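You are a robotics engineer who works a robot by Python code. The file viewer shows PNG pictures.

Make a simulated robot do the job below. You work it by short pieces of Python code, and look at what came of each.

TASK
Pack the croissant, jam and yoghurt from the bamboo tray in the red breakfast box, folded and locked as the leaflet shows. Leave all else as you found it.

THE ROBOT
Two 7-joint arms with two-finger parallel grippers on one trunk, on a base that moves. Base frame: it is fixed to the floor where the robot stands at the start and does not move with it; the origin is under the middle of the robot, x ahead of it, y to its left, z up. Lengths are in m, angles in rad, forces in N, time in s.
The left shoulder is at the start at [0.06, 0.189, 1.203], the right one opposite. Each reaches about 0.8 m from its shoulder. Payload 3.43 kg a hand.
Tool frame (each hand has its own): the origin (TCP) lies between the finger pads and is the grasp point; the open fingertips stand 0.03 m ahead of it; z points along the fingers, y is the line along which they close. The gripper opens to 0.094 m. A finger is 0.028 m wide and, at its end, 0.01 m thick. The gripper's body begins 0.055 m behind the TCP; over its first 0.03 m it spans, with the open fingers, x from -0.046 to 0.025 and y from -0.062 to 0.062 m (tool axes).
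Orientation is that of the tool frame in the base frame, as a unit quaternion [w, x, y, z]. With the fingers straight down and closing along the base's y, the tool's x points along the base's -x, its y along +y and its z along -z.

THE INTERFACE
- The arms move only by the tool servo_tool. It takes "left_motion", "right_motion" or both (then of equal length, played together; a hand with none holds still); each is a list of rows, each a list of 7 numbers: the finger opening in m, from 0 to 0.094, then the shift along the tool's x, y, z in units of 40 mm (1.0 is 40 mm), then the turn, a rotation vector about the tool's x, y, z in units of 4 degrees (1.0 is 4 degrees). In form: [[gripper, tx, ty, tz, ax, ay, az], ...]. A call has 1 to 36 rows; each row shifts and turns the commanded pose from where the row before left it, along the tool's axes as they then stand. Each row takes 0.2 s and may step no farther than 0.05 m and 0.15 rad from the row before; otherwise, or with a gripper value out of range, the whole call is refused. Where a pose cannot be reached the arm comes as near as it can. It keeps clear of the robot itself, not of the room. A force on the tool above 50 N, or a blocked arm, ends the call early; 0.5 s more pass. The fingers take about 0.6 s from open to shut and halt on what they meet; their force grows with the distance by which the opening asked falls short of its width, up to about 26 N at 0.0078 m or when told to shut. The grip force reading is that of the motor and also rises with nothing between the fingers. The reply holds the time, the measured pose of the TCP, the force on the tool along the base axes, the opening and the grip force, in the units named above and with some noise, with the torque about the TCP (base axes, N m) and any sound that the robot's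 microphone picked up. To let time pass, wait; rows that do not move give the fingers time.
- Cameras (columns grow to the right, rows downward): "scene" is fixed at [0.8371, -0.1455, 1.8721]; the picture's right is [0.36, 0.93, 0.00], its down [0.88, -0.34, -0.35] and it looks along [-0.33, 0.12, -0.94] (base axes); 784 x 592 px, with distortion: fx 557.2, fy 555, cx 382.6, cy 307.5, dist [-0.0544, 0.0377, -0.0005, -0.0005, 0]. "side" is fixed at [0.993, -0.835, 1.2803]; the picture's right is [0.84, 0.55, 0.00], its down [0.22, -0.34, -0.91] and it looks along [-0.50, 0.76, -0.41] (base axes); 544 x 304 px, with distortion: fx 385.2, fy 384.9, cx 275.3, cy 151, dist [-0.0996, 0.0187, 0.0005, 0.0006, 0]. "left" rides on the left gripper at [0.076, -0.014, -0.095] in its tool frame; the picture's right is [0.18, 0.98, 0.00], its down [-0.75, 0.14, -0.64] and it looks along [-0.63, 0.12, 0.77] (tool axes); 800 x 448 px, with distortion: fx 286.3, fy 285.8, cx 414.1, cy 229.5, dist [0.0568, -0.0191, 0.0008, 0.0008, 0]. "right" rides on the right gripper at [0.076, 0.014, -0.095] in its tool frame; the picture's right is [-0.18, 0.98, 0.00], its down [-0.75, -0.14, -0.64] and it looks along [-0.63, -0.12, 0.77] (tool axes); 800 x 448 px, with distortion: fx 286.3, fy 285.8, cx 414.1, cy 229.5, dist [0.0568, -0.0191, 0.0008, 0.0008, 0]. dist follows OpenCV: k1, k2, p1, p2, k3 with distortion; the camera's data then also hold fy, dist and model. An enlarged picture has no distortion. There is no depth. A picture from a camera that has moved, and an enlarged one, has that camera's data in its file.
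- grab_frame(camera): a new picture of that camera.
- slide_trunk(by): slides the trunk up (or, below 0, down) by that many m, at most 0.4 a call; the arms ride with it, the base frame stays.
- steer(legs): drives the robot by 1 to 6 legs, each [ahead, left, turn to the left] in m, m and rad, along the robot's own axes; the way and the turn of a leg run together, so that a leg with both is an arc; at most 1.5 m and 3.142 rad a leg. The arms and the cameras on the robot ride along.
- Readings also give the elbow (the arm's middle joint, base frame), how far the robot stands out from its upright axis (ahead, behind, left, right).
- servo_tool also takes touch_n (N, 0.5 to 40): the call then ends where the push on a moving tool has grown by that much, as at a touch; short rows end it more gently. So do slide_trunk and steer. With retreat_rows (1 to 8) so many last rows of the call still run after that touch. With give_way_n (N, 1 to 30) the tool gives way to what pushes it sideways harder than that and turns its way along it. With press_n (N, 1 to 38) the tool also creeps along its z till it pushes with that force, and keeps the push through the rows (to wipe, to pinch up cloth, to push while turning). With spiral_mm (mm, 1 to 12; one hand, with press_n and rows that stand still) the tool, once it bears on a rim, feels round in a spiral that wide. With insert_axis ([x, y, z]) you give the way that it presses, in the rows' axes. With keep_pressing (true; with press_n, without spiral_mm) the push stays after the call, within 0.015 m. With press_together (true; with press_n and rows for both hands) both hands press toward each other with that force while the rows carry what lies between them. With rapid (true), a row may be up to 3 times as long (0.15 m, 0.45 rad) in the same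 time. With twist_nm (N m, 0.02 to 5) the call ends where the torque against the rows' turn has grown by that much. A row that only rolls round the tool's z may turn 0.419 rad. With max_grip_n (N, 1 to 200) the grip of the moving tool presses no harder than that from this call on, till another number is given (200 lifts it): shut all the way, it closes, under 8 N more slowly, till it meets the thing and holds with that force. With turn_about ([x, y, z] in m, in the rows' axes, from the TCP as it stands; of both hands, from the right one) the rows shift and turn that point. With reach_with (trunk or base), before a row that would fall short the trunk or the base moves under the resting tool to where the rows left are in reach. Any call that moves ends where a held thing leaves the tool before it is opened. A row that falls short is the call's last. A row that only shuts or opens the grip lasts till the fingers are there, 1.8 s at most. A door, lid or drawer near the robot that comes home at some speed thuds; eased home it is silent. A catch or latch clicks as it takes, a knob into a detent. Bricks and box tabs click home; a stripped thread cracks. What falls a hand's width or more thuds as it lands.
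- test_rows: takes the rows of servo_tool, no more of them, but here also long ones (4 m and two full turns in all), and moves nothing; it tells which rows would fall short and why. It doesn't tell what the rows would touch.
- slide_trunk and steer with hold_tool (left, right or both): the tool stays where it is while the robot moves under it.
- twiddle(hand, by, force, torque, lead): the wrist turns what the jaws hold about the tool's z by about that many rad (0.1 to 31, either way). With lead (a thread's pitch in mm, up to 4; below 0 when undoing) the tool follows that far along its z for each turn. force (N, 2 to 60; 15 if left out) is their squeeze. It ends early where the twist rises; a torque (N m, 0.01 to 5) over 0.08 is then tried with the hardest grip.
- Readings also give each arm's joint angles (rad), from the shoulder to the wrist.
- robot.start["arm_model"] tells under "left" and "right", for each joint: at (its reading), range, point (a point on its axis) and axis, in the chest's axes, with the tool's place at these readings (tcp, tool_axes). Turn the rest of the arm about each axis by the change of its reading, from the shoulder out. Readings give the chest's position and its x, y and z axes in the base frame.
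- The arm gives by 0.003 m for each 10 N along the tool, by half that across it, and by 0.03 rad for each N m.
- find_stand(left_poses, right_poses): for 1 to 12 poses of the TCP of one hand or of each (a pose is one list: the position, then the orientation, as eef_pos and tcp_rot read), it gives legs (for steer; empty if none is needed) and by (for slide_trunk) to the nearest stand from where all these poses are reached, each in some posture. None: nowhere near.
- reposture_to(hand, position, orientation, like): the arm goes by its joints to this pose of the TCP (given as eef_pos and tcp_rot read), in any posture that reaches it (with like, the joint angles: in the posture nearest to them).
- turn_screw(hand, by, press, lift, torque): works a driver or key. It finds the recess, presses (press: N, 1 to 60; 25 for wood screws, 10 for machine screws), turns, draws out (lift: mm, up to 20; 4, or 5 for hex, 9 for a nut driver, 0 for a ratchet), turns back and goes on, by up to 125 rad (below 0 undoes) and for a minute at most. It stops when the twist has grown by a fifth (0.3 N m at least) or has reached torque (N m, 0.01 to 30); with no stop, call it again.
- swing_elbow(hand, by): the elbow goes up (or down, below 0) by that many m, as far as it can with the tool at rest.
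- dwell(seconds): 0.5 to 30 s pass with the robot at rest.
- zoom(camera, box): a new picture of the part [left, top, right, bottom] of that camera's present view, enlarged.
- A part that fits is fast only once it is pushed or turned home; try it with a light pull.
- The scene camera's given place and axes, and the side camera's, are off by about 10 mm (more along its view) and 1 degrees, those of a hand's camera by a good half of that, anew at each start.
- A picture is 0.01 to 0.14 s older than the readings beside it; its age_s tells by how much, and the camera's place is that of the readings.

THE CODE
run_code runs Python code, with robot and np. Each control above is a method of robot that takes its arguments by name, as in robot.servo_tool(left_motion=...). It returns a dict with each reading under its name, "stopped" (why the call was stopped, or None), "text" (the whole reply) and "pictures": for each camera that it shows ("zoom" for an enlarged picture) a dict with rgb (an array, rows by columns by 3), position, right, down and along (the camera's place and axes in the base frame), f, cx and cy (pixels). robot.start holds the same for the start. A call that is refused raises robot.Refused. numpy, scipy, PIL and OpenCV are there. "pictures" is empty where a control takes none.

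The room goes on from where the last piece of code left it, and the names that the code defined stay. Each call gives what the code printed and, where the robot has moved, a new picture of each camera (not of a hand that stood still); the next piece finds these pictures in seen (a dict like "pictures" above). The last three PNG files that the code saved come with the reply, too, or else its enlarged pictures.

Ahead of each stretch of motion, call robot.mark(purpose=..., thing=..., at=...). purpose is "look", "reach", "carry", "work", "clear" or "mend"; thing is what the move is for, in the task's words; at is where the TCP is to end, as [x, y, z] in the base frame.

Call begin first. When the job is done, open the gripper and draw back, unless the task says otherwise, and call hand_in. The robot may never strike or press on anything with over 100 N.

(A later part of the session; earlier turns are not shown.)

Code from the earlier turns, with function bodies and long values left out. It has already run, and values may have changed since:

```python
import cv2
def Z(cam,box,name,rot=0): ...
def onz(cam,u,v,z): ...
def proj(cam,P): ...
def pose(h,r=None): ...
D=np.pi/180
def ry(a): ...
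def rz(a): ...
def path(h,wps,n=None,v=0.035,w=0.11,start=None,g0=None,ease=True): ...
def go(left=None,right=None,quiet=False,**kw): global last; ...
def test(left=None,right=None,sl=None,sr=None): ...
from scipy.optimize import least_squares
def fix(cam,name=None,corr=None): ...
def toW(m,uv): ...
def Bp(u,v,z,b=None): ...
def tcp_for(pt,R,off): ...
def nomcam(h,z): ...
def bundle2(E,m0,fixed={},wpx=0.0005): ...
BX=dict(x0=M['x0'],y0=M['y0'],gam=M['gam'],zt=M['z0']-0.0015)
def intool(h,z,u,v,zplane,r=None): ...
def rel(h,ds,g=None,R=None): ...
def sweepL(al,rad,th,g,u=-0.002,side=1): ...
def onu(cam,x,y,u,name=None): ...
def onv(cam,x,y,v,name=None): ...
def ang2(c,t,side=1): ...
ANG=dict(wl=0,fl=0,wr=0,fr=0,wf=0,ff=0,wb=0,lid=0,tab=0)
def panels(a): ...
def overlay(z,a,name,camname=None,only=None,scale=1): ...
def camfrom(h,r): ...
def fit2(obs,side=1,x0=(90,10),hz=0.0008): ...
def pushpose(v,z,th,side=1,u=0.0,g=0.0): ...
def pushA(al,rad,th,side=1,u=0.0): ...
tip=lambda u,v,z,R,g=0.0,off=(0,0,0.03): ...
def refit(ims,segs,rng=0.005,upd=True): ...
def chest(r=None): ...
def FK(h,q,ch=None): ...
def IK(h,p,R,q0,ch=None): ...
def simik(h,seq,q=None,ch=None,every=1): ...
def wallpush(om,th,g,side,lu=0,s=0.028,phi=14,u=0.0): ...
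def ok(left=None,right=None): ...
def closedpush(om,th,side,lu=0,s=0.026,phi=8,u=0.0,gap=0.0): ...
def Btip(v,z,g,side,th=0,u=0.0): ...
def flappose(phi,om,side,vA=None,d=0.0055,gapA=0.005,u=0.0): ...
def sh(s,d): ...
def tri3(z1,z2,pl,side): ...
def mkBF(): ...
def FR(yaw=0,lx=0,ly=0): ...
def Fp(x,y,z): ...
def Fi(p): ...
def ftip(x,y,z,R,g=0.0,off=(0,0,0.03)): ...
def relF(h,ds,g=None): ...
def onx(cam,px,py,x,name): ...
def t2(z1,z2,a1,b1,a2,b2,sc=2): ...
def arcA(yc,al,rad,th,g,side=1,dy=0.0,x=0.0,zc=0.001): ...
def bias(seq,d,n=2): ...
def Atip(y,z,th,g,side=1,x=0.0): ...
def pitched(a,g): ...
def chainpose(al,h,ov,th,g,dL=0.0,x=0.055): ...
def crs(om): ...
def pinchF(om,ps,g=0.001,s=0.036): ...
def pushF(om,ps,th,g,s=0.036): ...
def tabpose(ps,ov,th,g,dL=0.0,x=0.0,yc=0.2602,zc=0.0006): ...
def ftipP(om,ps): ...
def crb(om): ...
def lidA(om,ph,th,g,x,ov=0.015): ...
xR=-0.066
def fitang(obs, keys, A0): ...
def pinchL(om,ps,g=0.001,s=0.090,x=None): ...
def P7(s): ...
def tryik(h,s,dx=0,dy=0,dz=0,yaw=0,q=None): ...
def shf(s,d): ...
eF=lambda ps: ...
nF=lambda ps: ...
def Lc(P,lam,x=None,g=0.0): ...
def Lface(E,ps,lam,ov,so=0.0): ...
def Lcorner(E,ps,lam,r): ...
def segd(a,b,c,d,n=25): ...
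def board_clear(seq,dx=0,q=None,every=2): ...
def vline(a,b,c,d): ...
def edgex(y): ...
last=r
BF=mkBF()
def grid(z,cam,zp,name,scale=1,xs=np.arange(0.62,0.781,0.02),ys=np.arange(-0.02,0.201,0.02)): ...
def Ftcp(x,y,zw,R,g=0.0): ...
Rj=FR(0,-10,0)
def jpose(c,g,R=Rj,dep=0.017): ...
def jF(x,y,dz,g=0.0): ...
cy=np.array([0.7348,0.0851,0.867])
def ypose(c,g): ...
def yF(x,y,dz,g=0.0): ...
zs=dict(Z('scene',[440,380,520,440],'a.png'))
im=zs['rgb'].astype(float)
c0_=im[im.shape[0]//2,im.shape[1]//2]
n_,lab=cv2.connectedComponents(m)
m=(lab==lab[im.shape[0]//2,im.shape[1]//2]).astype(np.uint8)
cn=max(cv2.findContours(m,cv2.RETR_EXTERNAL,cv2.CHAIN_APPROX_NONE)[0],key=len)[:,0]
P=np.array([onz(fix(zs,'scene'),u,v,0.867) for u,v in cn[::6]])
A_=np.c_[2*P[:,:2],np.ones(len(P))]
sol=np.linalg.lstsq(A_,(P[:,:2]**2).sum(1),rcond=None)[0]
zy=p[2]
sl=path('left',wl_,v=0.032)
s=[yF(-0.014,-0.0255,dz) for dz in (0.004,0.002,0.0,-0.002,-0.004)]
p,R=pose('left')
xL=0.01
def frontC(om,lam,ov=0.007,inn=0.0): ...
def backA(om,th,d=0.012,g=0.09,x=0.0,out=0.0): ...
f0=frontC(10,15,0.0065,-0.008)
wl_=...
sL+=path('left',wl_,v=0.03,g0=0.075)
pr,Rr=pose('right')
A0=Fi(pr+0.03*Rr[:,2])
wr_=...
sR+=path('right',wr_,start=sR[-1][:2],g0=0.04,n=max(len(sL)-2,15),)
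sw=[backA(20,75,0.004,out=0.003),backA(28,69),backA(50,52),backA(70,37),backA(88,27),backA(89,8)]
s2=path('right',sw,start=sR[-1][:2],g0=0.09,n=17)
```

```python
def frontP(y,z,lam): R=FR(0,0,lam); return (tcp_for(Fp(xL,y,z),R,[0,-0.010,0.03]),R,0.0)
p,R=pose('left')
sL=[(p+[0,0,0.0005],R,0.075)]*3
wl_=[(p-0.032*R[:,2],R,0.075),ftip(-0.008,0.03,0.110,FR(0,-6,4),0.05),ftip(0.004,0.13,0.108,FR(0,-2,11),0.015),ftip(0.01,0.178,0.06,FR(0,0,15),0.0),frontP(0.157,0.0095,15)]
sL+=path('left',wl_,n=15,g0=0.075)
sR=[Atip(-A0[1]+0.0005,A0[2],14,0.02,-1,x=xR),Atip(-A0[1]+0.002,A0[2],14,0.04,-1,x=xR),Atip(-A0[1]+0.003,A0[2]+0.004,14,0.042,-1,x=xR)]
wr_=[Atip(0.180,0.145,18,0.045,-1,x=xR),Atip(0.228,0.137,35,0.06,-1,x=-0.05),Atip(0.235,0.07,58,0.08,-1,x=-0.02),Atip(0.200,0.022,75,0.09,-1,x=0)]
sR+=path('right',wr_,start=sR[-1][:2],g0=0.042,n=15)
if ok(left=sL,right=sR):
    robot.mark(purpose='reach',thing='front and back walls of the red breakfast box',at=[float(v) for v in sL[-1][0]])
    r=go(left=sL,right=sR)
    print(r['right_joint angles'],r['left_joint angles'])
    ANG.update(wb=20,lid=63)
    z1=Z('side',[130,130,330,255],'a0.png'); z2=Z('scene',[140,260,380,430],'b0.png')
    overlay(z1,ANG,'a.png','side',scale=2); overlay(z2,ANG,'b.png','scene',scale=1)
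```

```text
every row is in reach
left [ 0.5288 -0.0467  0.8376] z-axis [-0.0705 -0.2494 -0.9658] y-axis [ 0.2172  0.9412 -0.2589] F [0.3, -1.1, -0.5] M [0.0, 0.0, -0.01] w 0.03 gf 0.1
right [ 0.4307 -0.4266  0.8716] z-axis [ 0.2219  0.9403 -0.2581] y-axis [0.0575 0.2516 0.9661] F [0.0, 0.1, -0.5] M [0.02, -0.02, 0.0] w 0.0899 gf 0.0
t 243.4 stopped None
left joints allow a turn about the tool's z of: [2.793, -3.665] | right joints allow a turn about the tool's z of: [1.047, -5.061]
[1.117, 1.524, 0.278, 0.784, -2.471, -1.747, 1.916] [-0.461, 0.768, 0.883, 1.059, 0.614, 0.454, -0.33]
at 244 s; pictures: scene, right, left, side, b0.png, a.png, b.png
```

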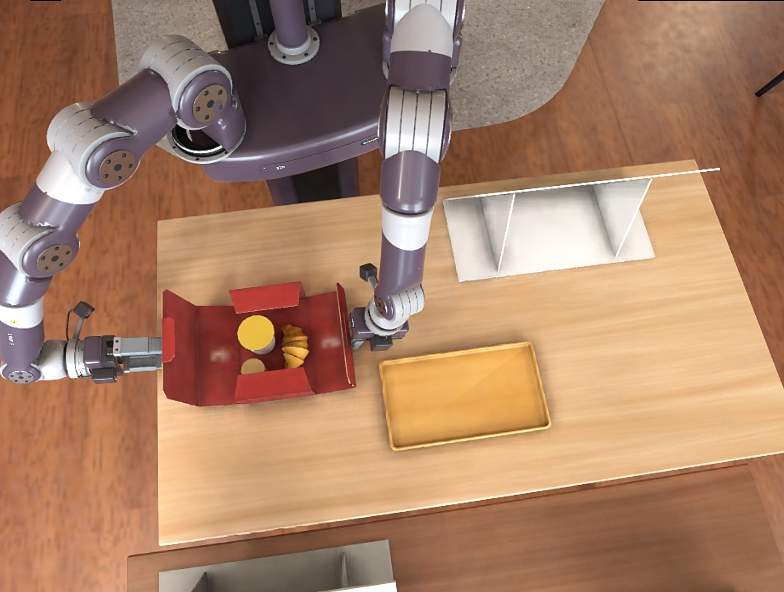

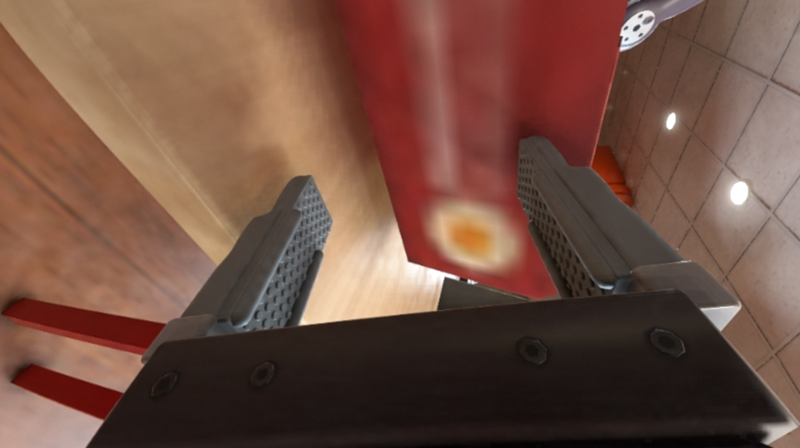

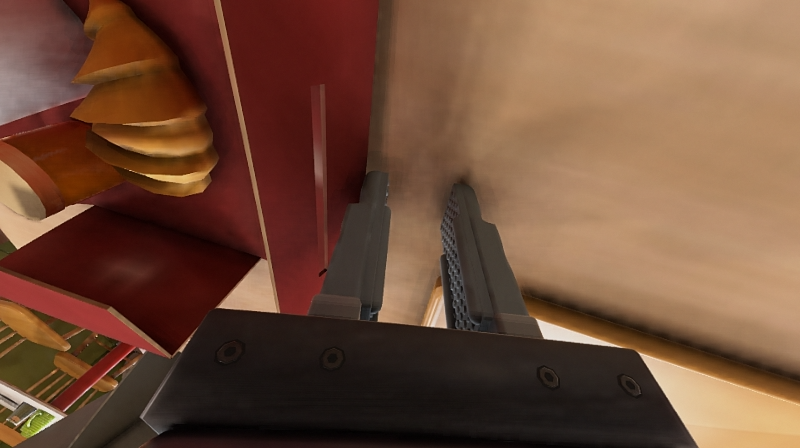

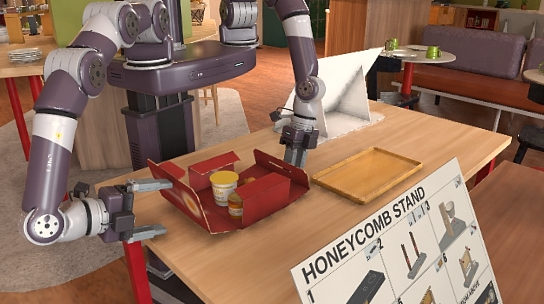

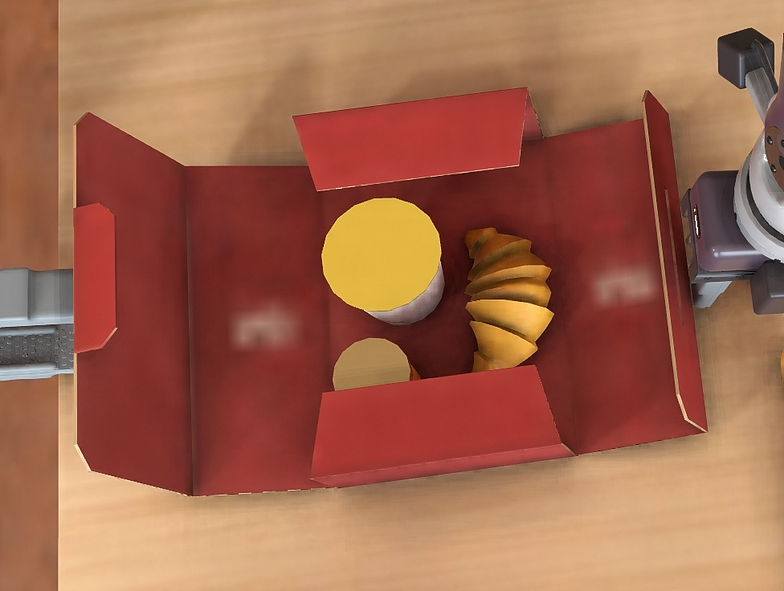

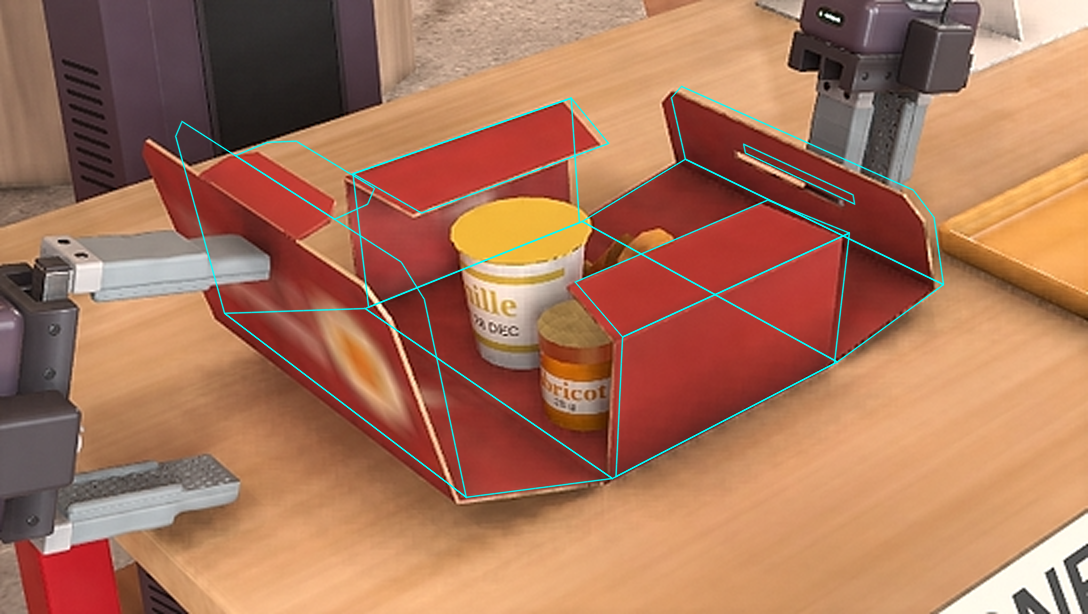

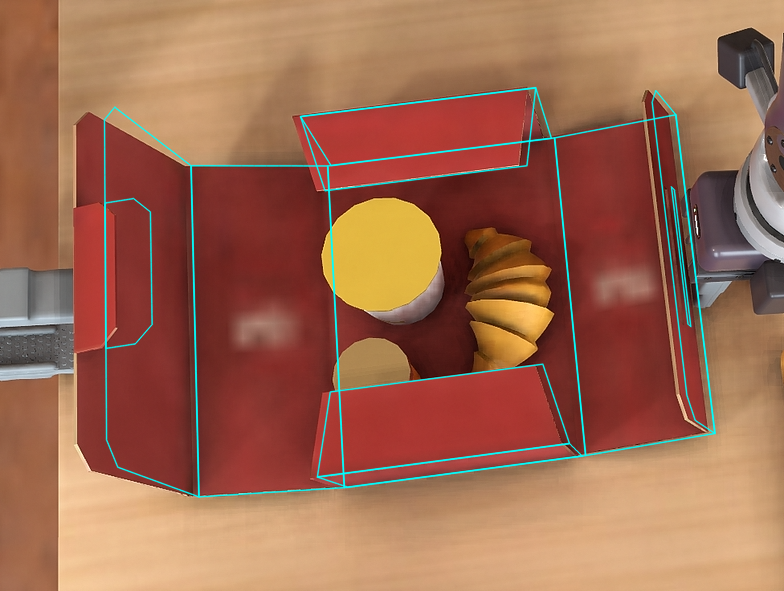

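```python
def fitbox(obs,keys,posefit=True,upd=True):
    B0=dict(BX); A0=dict(ANG)
    def res(x):
        a=dict(A0); a.update(dict(zip(keys,x[3:]))); P=panels(a); r=[]
        b=dict(B0,x0=B0['x0']+x[0]*1e-3,y0=B0['y0']+x[1]*1e-3,gam=B0['gam']+x[2]*D)
        for z,nm,u,v,k,i in obs:
            if nm=='side': u,v=(u+.5)/2-.5,(v+.5)/2-.5
            cam=fix(z,nm); W=Bp(*P[k][i],b=b); mmpx=np.dot(W-cam['position'],cam['along'])/cam['f']*1e3
            r+=list((proj(cam,np.array([W]))[0]-[u,v])*mmpx)
        r+=list(x[:3]*(0.001 if posefit else 100))
        return np.array(r)
    s=least_squares(res,[0,0,0]+[A0[k] for k in keys],loss='soft_l1',f_scale=1.0)
    print('shift F mm',(rz(BF['gam']).T@[s.x[0],s.x[1],0]).round(1),'dgam',s.x[2].round(2),dict(zip(keys,s.x[3:].round(1))),'res mm',s.fun[:-3].round(1))
    if upd:
        BX.update(x0=B0['x0']+s.x[0]*1e-3,y0=B0['y0']+s.x[1]*1e-3,gam=B0['gam']+s.x[2]*D); BF.update(mkBF()); ANG.update(dict(zip(keys,s.x[3:])))
print({k:np.array([Fi(Bp(*q)) for q in v]).round(3).tolist() for k,v in panels(ANG).items()})
S=lambda u,v,k,i:(z2,'scene',u,v,k,i); T_=lambda u,v,k,i:(z1,'side',u,v,k,i)
obs=[S(707,432,'wf',2),S(192,495,'wb',2),S(186,166,'wb',1),S(311,479,'wl',2),S(322,392,'fl',2),S(535,365,'fl',1),S(293,116,'wr',2),S(527,87,'wr',1),S(317,190,'fr',2),S(519,165,'fr',1),S(577,456,'base',1),
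     S(77,446,'lid',3),S(91,470,'lid',4),S(88,112,'lid',1),S(679,396,'ff',3),S(688,420,'ff',4),S(115,329,'tab',3),
     T_(458,501,'wb',2),T_(936,287,'wf',2),T_(606,484,'base',2),T_(346,179,'wr',2),T_(414,215,'fr',2),T_(569,286,'fl',2),T_(149,140,'lid',2)]
ANG.update(lid=55)
fitbox(obs,['wl','fl','wr','fr','wf','ff','wb','lid','tab'])
overlay(z1,ANG,'a.png','side',scale=2); overlay(z2,ANG,'b.png','scene',scale=1)
```

```text
{'base': [[-0.1, 0.07, 0.001], [0.1, 0.07, 0.001], [0.1, -0.07, 0.001], [-0.1, -0.07, 0.001]], 'wl': [[0.1, 0.068, 0.001], [0.108, 0.068, 0.076], [0.108, -0.068, 0.076], [0.1, -0.068, 0.001]], 'fl': [[0.108, 0.068, 0.076], [0.063, 0.058, 0.08], [0.063, -0.058, 0.08], [0.108, -0.068, 0.076]], 'wr': [[-0.1, 0.068, 0.001], [-0.103, 0.068, 0.076], [-0.103, -0.068, 0.076], [-0.1, -0.068, 0.001]], 'fr': [[-0.103, 0.068, 0.076], [-0.058, 0.058, 0.068], [-0.058, -0.058, 0.068], [-0.103, -0.068, 0.076]], 'wf': [[-0.1, 0.07, 0.001], [-0.1, 0.146, 0.015], [0.1, 0.146, 0.015], [0.1, 0.07, 0.001]], 'ff': [[-0.1, 0.146, 0.015], [-0.1, 0.137, 0.057], [-0.088, 0.134, 0.069], [0.088, 0.134, 0.069], [0.1, 0.137, 0.057], [0.1, 0.146, 0.015]], 'ffslot': [[-0.042, 0.14, 0.041], [-0.042, 0.139, 0.047], [0.042, 0.139, 0.047], [0.042, 0.14, 0.041]], 'wb': [[-0.1, -0.07, 0.001], [-0.1, -0.145, 0.029], [0.1, -0.145, 0.029], [0.1, -0.07, 0.001]], 'lid': [[-0.1, -0.145, 0.029], [-0.1, -0.157, 0.126], [-0.088, -0.159, 0.138], [0.088, -0.159, 0.138], [0.1, -0.157, 0.126], [0.1, -0.145, 0.029]], 'tab': [[-0.04, -0.159, 0.138], [-0.04, -0.143, 0.139], [-0.031, -0.134, 0.14], [0.031, -0.134, 0.14], [0.04, -0.143, 0.139], [0.04, -0.159, 0.138]]}
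shift F mm [-0.2 -4.   0. ] dgam 0.12 {'wl': np.float64(83.6), 'fl': np.float64(91.6), 'wr': np.float64(87.8), 'fr': np.float64(103.0), 'wf': np.float64(9.8), 'ff': np.float64(93.5), 'wb': np.float64(19.4), 'lid': np.float64(57.3), 'tab': np.float64(83.4)} res mm [ 0.6  0.6 -0.2  1.5 -1.5  0.4 -0.6 -0.4  0.5  0.7  0.3  0.1 -0.2  0.2  0.5  0.1  0.2  0.3  0.1  0.1  0.9 -0.4 -0.3 -0.6 -0.4  0.9  0.2  0.   0.1 -0.6 -0.2
 -0.   0.2 -1.1 -0.1  0.6  0.7 -0.1 -0.4 -1.1 -0.6 -1.7 -0.3 -0.2 -0.3 -0.3 -0.3 -1.2]
at 244 s; pictures: a.png, b.png
```

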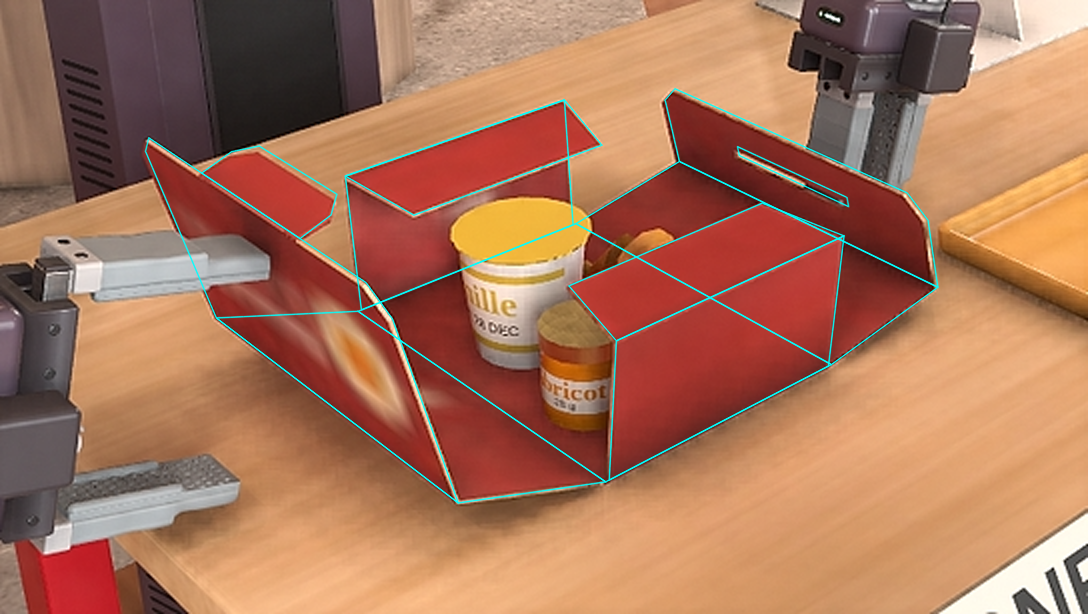

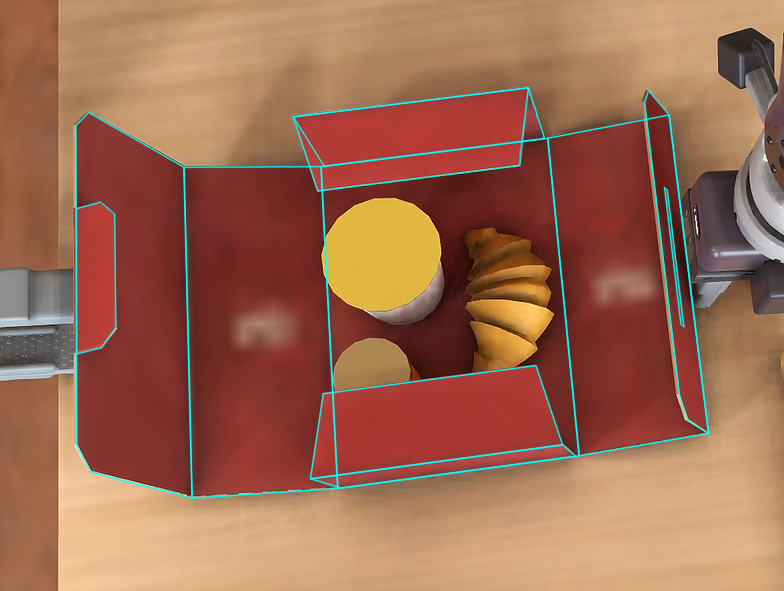

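```python
wl_=[frontP(0.150,0.0085,15),frontC(10.5,15,0.006,0.001),frontC(20,15,0.007,0.0015),frontC(35,15,0.008,0.0015),frontC(50,16,0.009,0.0015),frontC(65,18,0.010,0.0015),frontC(78,20,0.012,0.001),frontC(88.5,22,0.013,0.0005)]
p,R=pose('left')
sL=[(p,R,0.0)]+path('left',wl_,v=0.011,g0=0.0); print(len(sL))
if ok(left=sL):
    robot.mark(purpose='work',thing='front wall of the red breakfast box',at=[float(v) for v in sL[-1][0]])
    r=go(left=sL,max_grip_n=200)
    ANG.update(wf=88,ff=90)
    z1=Z('side',[130,130,330,255],'a0.png'); z2=Z('scene',[140,260,380,430],'b0.png')
    overlay(z1,ANG,'a.png','side',scale=2); overlay(z2,ANG,'b.png','scene',scale=1)
```

```text
14
every row is in reach
left [ 0.5085 -0.1286  0.8878] z-axis [-0.0821 -0.3641 -0.9277] y-axis [ 0.2148  0.9025 -0.3732] F [0.9, 0.3, -0.4] M [0.02, -0.02, 0.04] w 0.0002 gf 0.1
right [ 0.4309 -0.4268  0.8717] z-axis [ 0.2219  0.9403 -0.2581] y-axis [0.0575 0.2516 0.9661] F [0.4, -0.6, -0.1] M [0.03, -0.01, -0.01] w 0.0899 gf 0.2
t 248.1 stopped None
left joints allow a turn about the tool's z of: [2.967, -3.491]
at 248 s; pictures: scene, left, side, b0.png, a.png, b.png
```

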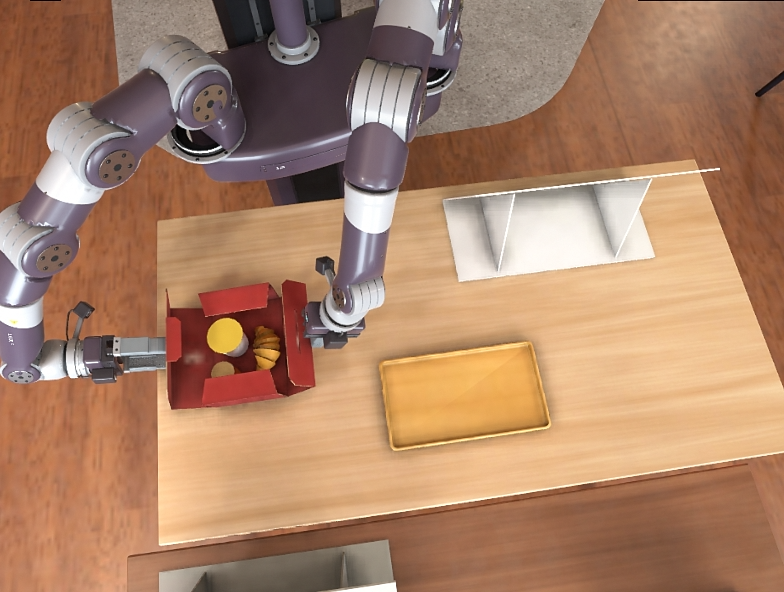

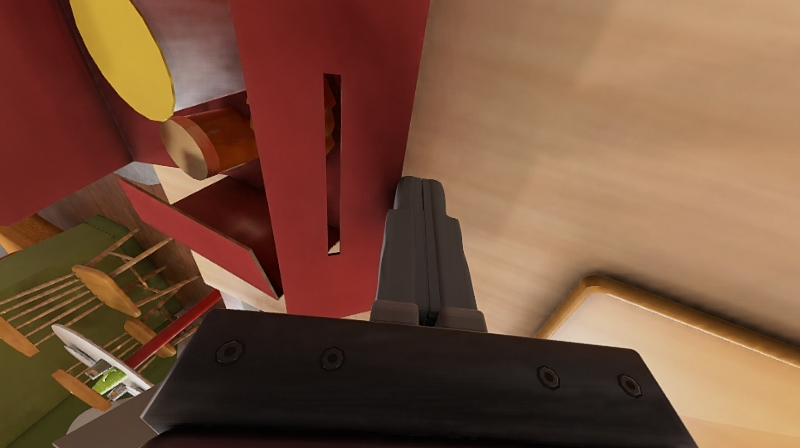

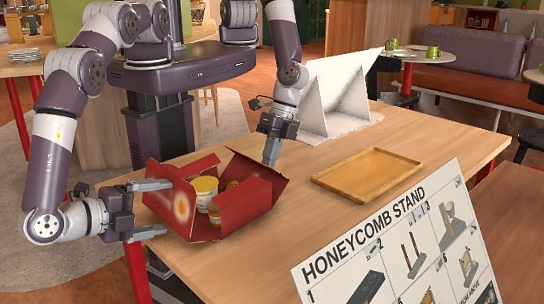

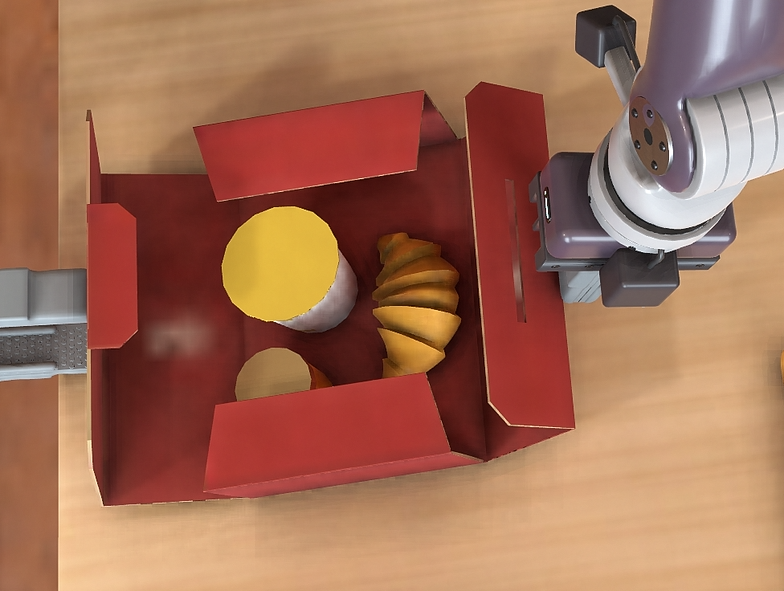

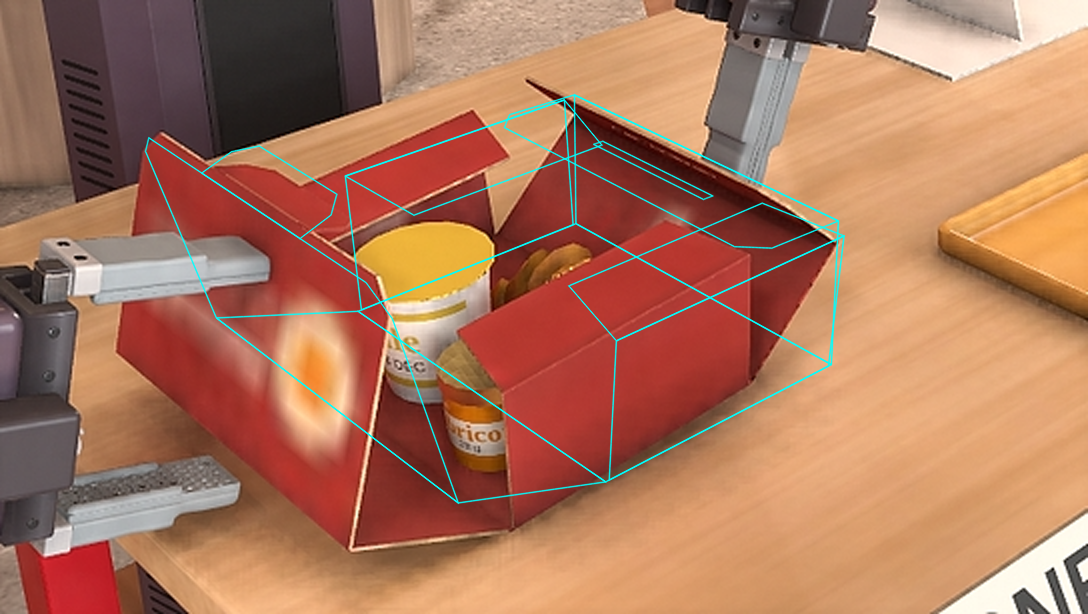

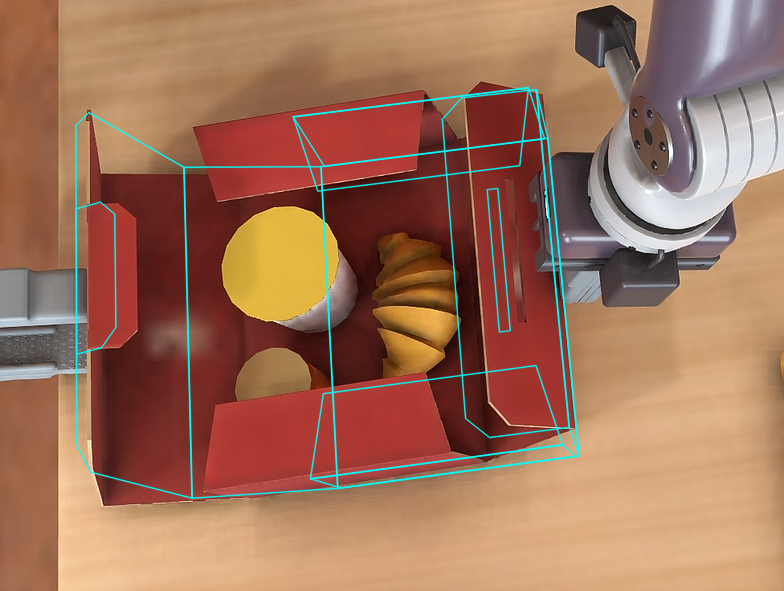

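```python
ANG['tilt']=0.0
_panels=panels
def panels(a):
    P=_panels(a); t=a.get('tilt',0.0)*D
    if t==0: return P
    # tilt>0: front (u=-0.07) lifted about the back hinge; tilt<0: back lifted about the front hinge
    piv=np.array([0.07 if t>0 else -0.07,0,0.0015]); Rm=ry(t)
    return {k:(v-piv)@Rm.T+piv for k,v in P.items()}
S=lambda u,v,k,i:(z2,'scene',u,v,k,i); T_=lambda u,v,k,i:(z1,'side',u,v,k,i)
obs=[S(575,428,'wf',2),S(543,94,'wf',1),S(104,505,'wb',2),S(101,174,'wb',1),S(204,491,'wl',2),S(216,405,'fl',2),S(425,374,'fl',1),S(194,127,'wr',2),S(424,91,'wr',1),S(218,201,'fr',2),S(416,170,'fr',1),S(487,461,'base',1),
     S(489,403,'ff',3),S(510,425,'ff',4),S(482,82,'ff',1),S(466,97,'ff',2),S(137,330,'tab',3),S(136,218,'tab',2),
     T_(351,549,'wb',2),T_(118,353,'wb',1),T_(836,242,'wf',2),T_(511,530,'base',2),T_(754,380,'base',1),T_(472,111,'wr',1),T_(509,156,'fr',1),T_(458,330,'fl',2),T_(163,133,'lid',2),T_(749,256,'wl',1),T_(505,391,'wl',2)]
c=Fp(0,-0.05,0); BX.update(x0=c[0],y0=c[1]); BF.update(mkBF()); ANG.update(wf=45,ff=93,wb=8,lid=100,tilt=6,tab=90)
fitbox(obs,['wl','fl','wr','fr','wf','ff','wb','lid','tab','tilt'])
overlay(z1,ANG,'a.png','side',scale=2); overlay(z2,ANG,'b.png','scene',scale=1)
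p,R=pose('left'); print('left corner',Fi(p+R@[0,-0.01,0.03]))
p,R=pose('right'); print('A',Fi(p+R@[0,-0.045,0.03]),'B',Fi(p+R@[0,0.045,0.03]))
print({k:np.array([Fi(Bp(*q)) for q in v[:3]]).round(3).tolist() for k,v in panels(ANG).items() if k in ('wf','ff','wb','lid','tab')})
```

```text
shift F mm [-1.1 -0.3  0. ] dgam -0.04 {'wl': np.float64(83.3), 'fl': np.float64(91.7), 'wr': np.float64(87.9), 'fr': np.float64(102.1), 'wf': np.float64(38.6), 'ff': np.float64(93.2), 'wb': np.float64(25.9), 'lid': np.float64(85.4), 'tab': np.float64(86.1), 'tilt': np.float64(5.1)} res mm [ 0.1  0.5 -0.2  0.3 -1.7  1.2 -1.3  0.2 -0.5  0.2  0.1  0.3  0.5 -0.5 -0.4  0.1  0.6 -0.5 -0.2 -0.1  0.5 -0.4  0.5  0.2  0.5 -0.4  0.3  0.2 -0.4 -0.2 -0.5
  0.2  0.5 -0.2  0.2 -0.  -0.7  0.5 -1.1 -0.9  1.7 -1.1 -0.5 -0.5 -0.6  0.2  0.9 -1.3  1.   0.   0.1 -0.2 -1.2 -0.5  1.3 -1.3 -0.6  0. ]
left corner [0.0095 0.1235 0.0634]
A [ 0.0024 -0.1467  0.0202] B [ 0.0022 -0.1235  0.1071]
{'wf': [[-0.1, 0.069, 0.014], [-0.1, 0.125, 0.068], [0.1, 0.125, 0.068]], 'ff': [[-0.1, 0.125, 0.068], [-0.1, 0.094, 0.097], [-0.088, 0.085, 0.105]], 'wb': [[-0.1, -0.07, 0.001], [-0.1, -0.145, 0.03], [0.1, -0.145, 0.03]], 'lid': [[-0.1, -0.145, 0.03], [-0.1, -0.117, 0.124], [-0.088, -0.114, 0.135]], 'tab': [[-0.04, -0.114, 0.135], [-0.04, -0.099, 0.132], [-0.031, -0.09, 0.13]]}
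at 248 s; pictures: a.png, b.png
```

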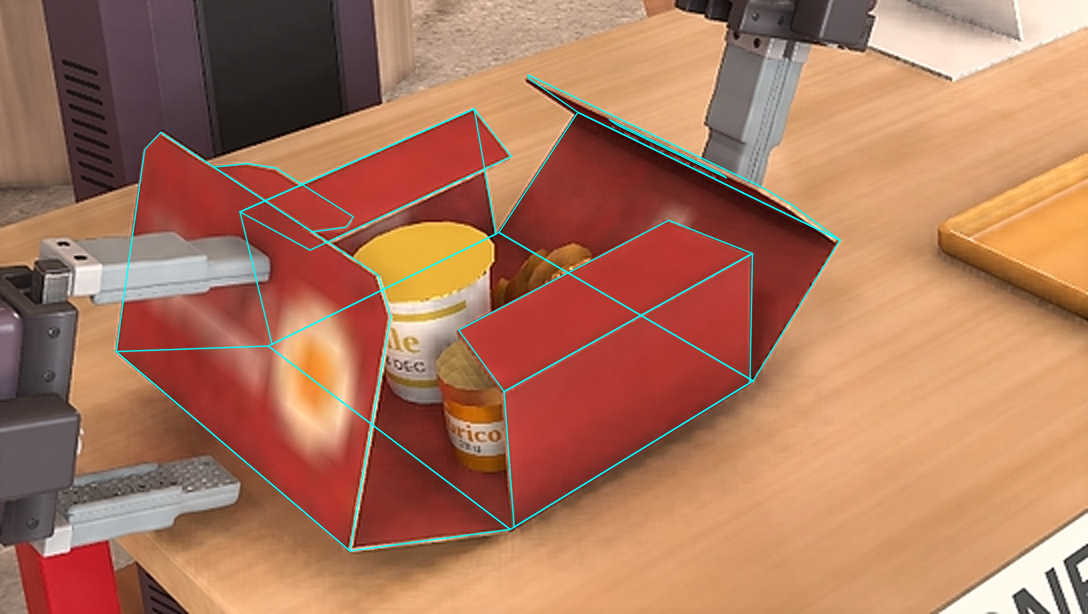

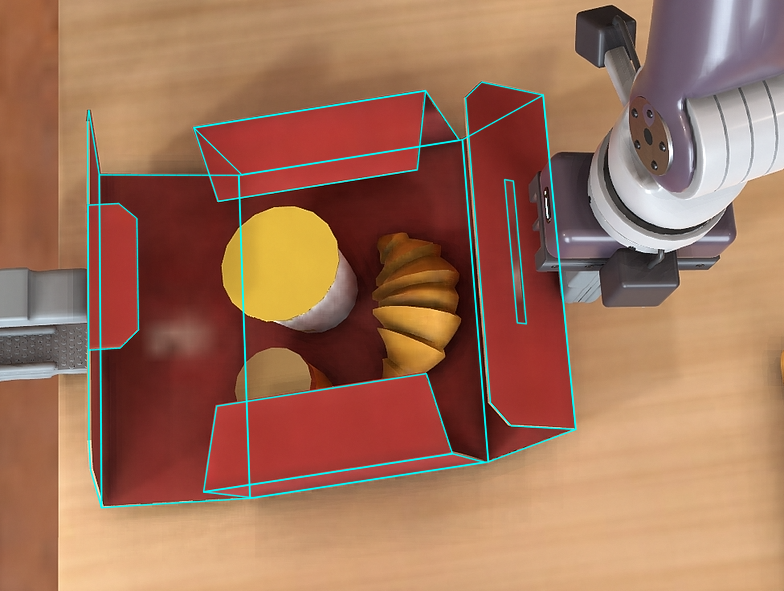

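```python
def backB(om,ph,th,s=0.082,g=0.09,x=0.002,dy=0.0,dz=0.0):
    c=crb(om); ps=om+ph; B=np.array([-c[0],c[1]])+s*eF(ps)+0.001*nF(ps)+[dy,dz]
    R=FR(0,0,-th); return (tcp_for(Fp(x,B[0],B[1]),R,[0,g/2,0.03]),R,g)
def gapA(om,pose_):
    A=Fi(pose_[0]+pose_[1]@[0,-pose_[2]/2,0.03])[1:]-[-0.07,0.0008]; return round(A@nF(om)-0.001,4),round(A@eF(om),4)
for a in [(21,85,75),(35,86,70),(50,83,63),(70,79,46),(80,76,37.5),(88,74,30.5),(88.5,82,25.5),(89,90,23)]: print(a,gapA(a[0],backB(*a)))
sR=path('right',[backB(35,86,70,s=0.081),backB(50,83,63)],n=8)
sL=path('left',[frontP(0.116,0.0625,22),frontP(0.095,0.0625,22),frontP(0.0735,0.0635,22)],n=12,g0=0.0)
if ok(left=sL,right=sR):
    robot.mark(purpose='work',thing='front wall of the red breakfast box',at=[float(v) for v in sL[-1][0]])
    r=go(left=sL,right=sR)
    ANG.update(wf=88,ff=90,wb=50,lid=83,tilt=0,tab=88)
    z1=Z('side',[130,130,330,255],'a0.png'); z2=Z('scene',[140,260,380,430],'b0.png')
    overlay(z1,ANG,'a.png','side',scale=2); overlay(z2,ANG,'b.png','scene',scale=1)
```

```text
(21, 85, 75) (np.float64(0.0069), np.float64(0.0787))
(35, 86, 70) (np.float64(0.0042), np.float64(0.0634))
(50, 83, 63) (np.float64(0.0006), np.float64(0.0558))
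(70, 79, 46) (np.float64(-0.0004), np.float64(0.0572))
(80, 76, 37.5) (np.float64(-0.0005), np.float64(0.0593))
(88, 74, 30.5) (np.float64(-0.0005), np.float64(0.0606))
(88.5, 82, 25.5) (np.float64(0.0002), np.float64(0.0558))
(89, 90, 23) (np.float64(0.0004), np.float64(0.0473))
every row is in reach
left [ 0.4998 -0.1768  0.8874] z-axis [-0.0821 -0.3641 -0.9277] y-axis [ 0.2148  0.9025 -0.3732] F [0.8, 1.3, 1.1] M [0.02, 0.01, 0.0] w 0.0002 gf 0.1
right [ 0.4419 -0.3771  0.897 ] z-axis [ 0.2043  0.8636 -0.4609] y-axis [0.1105 0.4475 0.8874] F [-0.3, -1.9, -1.0] M [-0.08, -0.01, 0.02] w 0.0899 gf 0.8
t 250.8 stopped None
left joints allow a turn about the tool's z of: [3.142, -3.316] | right joints allow a turn about the tool's z of: [1.222, -4.887]
at 251 s; pictures: scene, right, left, side, b0.png, a.png, b.png
```

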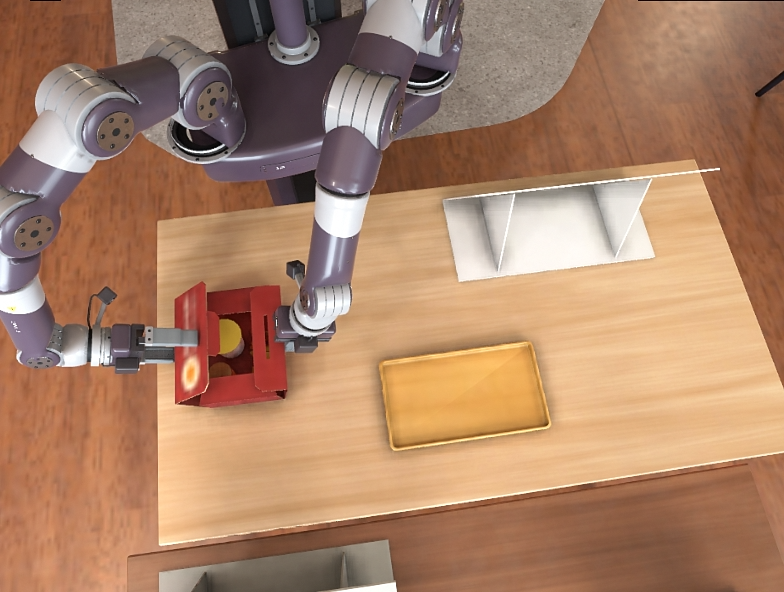

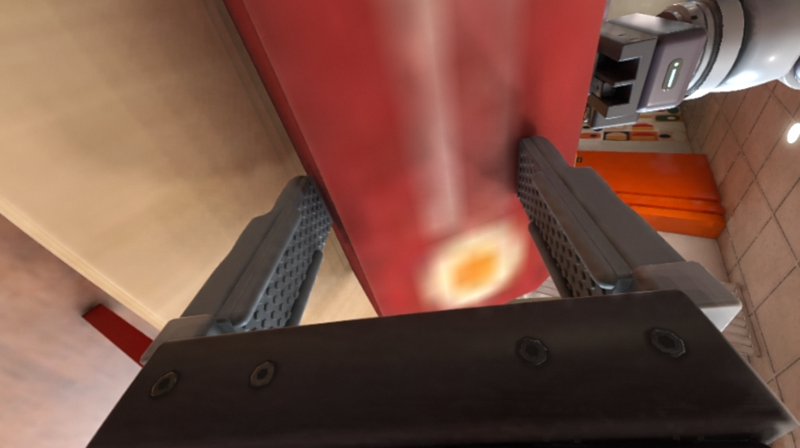

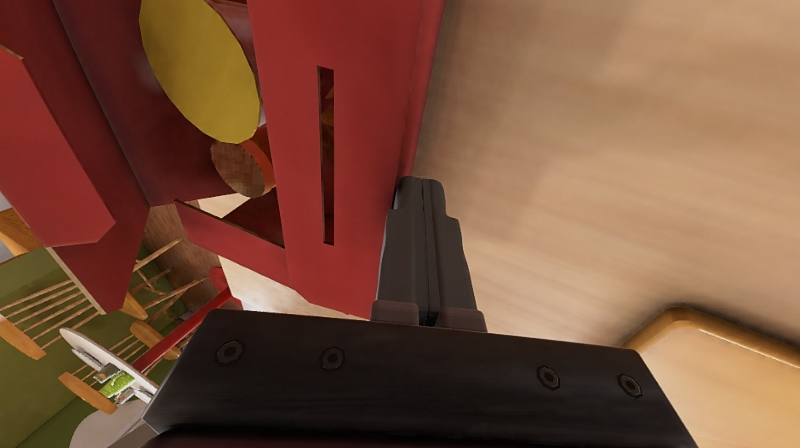

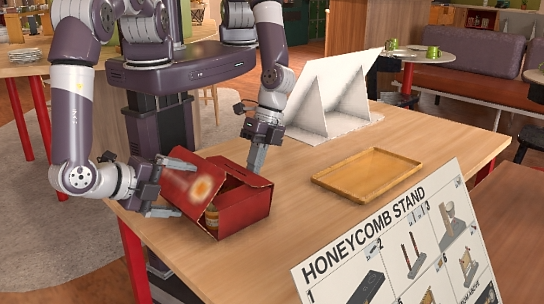

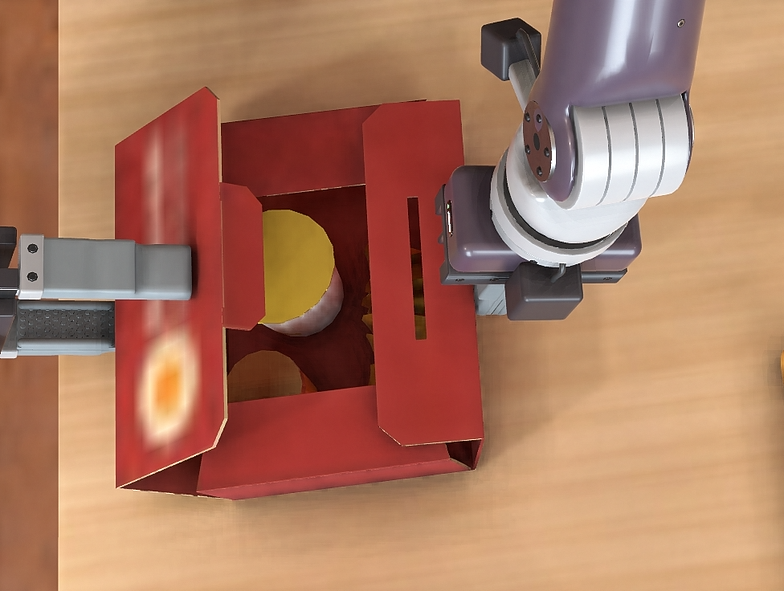

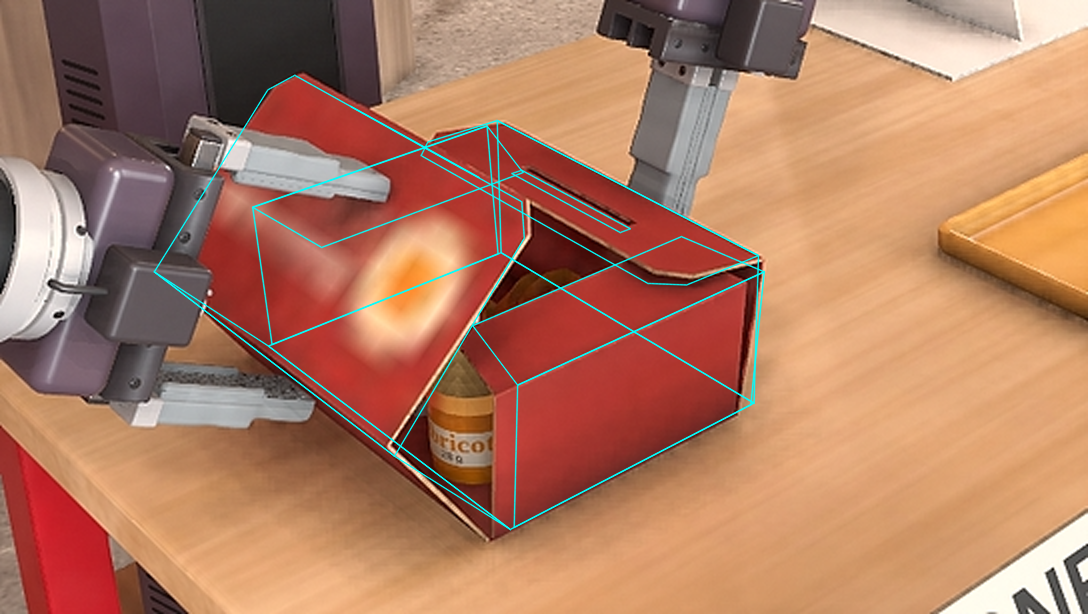

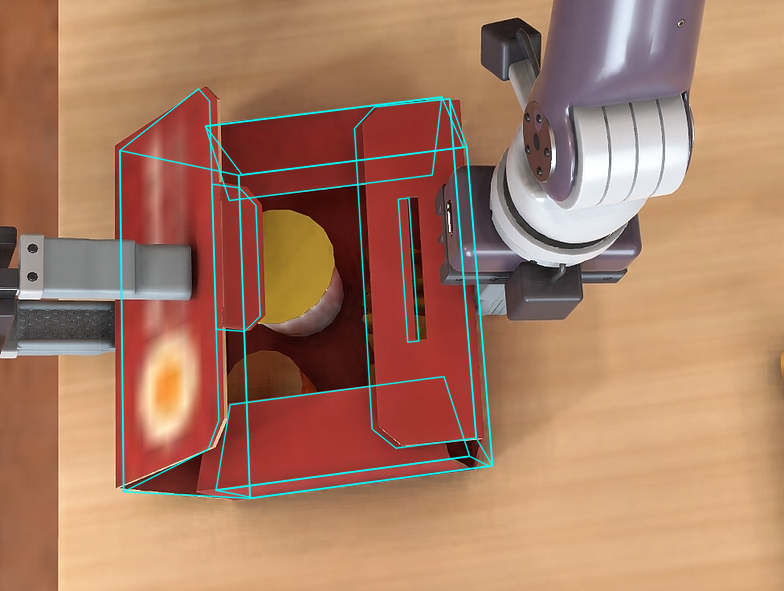

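```python
S=lambda u,v,k,i:(z2,'scene',u,v,k,i); T_=lambda u,v,k,i:(z1,'side',u,v,k,i)
obs=[S(483,438,'wf',2),S(459,100,'wf',1),S(117,488,'wb',2),S(115,146,'wb',1),S(197,493,'wl',2),S(476,469,'base',1),S(233,499,'base',2),
     S(378,429,'ff',3),S(401,445,'ff',4),S(363,123,'ff',2),S(207,87,'lid',1),S(214,448,'lid',4),S(264,319,'tab',3),S(261,201,'tab',2),S(408,198,'ffslot',1),S(419,197,'ffslot',0),S(416,339,'ffslot',2),S(426,338,'ffslot',3),
     T_(390,446,'wb',2),T_(761,260,'wf',2),T_(491,540,'base',2),T_(742,410,'base',1),T_(493,394,'wl',2),T_(302,73,'lid',2),T_(529,203,'lid',3),T_(692,277,'ff',4),T_(651,273,'ff',3)]
c=Fp(0,-0.01,0); BX.update(x0=c[0],y0=c[1]); BF.update(mkBF()); ANG.update(wf=78,ff=93,wb=56,lid=76,tilt=0)
fitbox(obs,['wl','wf','ff','wb','lid','tab'])
overlay(z1,ANG,'a.png','side',scale=2); overlay(z2,ANG,'b.png','scene',scale=1)
def state():
    p,R=pose('left'); print('left corner',Fi(p+R@[0,-0.01,0.03]).round(4))
    p,R=pose('right'); g=last['right_width']; A=Fi(p+R@[0,-g/2,0.03]); B=Fi(p+R@[0,g/2,0.03]); print('A',A.round(4),'B',B.round(4),'gapA',gapA(ANG['wb'],(p,R,g)))
    c=crb(ANG['wb']); v=B[1:]-[-c[0],c[1]]; ps=ANG['wb']+ANG['lid']; print('B on lid s,gap',round(v@eF(ps),4),round(v@nF(ps)-0.001,4))
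    P=panels(ANG); print('tab tip',Fi(Bp(*P['tab'][2])).round(4),'slot',Fi(Bp(*P['ffslot'][0])).round(4),Fi(Bp(*P['ffslot'][1])).round(4))
state()
```

```text
shift F mm [-0.   1.4  0. ] dgam -0.49 {'wl': np.float64(82.8), 'wf': np.float64(78.2), 'ff': np.float64(94.4), 'wb': np.float64(56.3), 'lid': np.float64(81.2), 'tab': np.float64(92.5)} res mm [-0.   0.3 -0.1 -0.4 -0.9  0.2  0.  -0.4  0.4 -0.5 -0.1 -0.4 -0.  -0.   0.  -1.3  0.5  0.7 -0.2  1.1 -0.1 -0.1 -0.1 -0.4  0.1 -1.2 -0.   2.9 -0.9 -0.3 -1.
 -0.2 -0.6  0.9 -0.   0.9 -1.5 -0.1  1.8 -1.8 -0.2 -0.9 -1.2  0.4  1.8 -0.1  0.9  0.1 -0.2 -1.2  0.6 -0.1  1.7 -0.1]
left corner [0.0114 0.0833 0.063 ]
A [ 0.0023 -0.0987  0.043 ] B [ 0.0024 -0.0572  0.1228] gapA (np.float64(-0.0005), np.float64(0.051))
B on lid s,gap 0.0796 0.0012
tab tip [-0.031  -0.0176  0.1237] slot [-0.042   0.059   0.0808] [-0.042   0.0531  0.0816]
at 251 s; pictures: a.png, b.png
```

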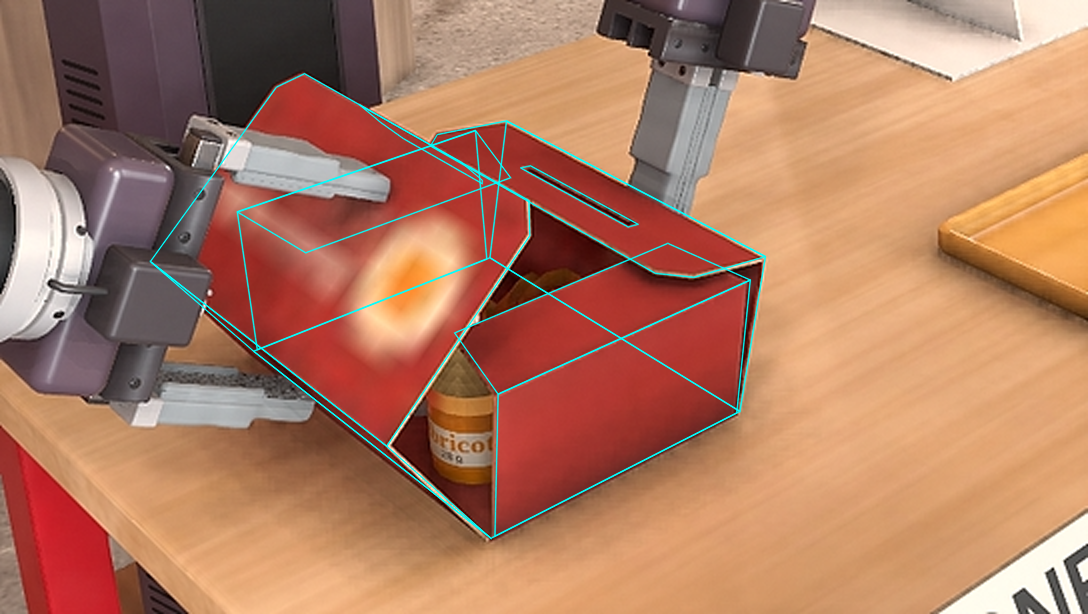

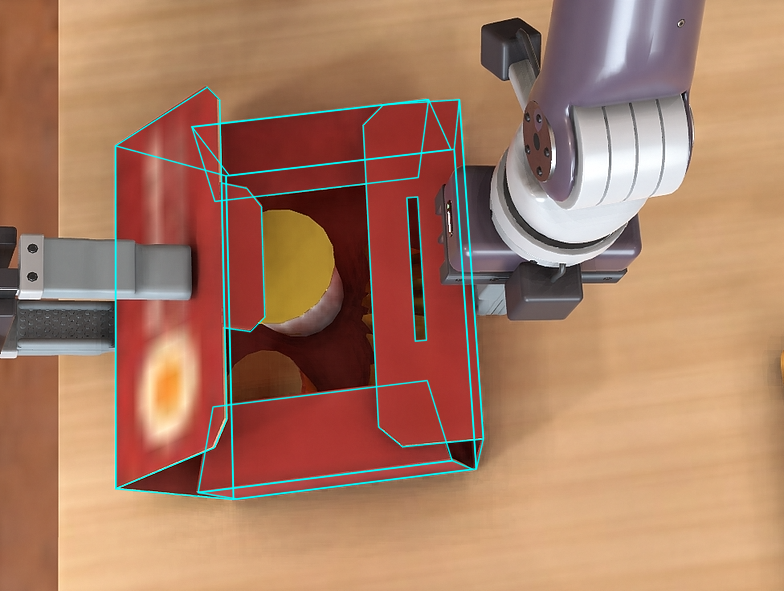

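```python
sL=path('left',[frontP(0.0690,0.0635,22)],n=5,g0=0.0)
pr,Rr=pose('right')
sR=[(pr,Rr,0.09)]*3+path('right',[backB(66,79,51,s=0.081,dy=-0.001),backB(77,76,40.5,s=0.082,dy=-0.002)],n=7)
if ok(left=sL,right=sR):
    robot.mark(purpose='work',thing='front and back walls of the red breakfast box',at=[float(v) for v in sR[-1][0]])
    r=go(left=sL,right=sR)
    ANG.update(wf=88,ff=91,wb=78,lid=76)
    z1=Z('side',[140,135,300,250],'a0.png'); z2=Z('scene',[160,270,330,420],'b0.png'); zl=dict(Z('left',[100,0,500,330],'c0.png'))
    overlay(z1,ANG,'a.png','side',scale=2); overlay(z2,ANG,'b.png','scene',scale=1); overlay(zl,ANG,'c.png','left',scale=1,only=['ff','ffslot','lid','tab'])
```

```text
every row is in reach
left [ 0.4953 -0.1903  0.8881] z-axis [-0.0917 -0.3685 -0.9251] y-axis [ 0.2187  0.8989 -0.3797] F [0.1, 1.0, 0.1] M [0.03, 0.0, 0.0] w 0.0002 gf 0.1
right [ 0.4487 -0.3447  0.9104] z-axis [ 0.1568  0.6343 -0.757 ] y-axis [0.1768 0.7361 0.6534] F [0.0, -2.0, -1.1] M [-0.05, 0.01, -0.01] w 0.0904 gf 1.0
t 253.2 stopped None
left joints allow a turn about the tool's z of: [3.142, -3.316] | right joints allow a turn about the tool's z of: [1.222, -5.061]
at 253 s; pictures: scene, right, left, side, a.png, b.png, c.png
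```

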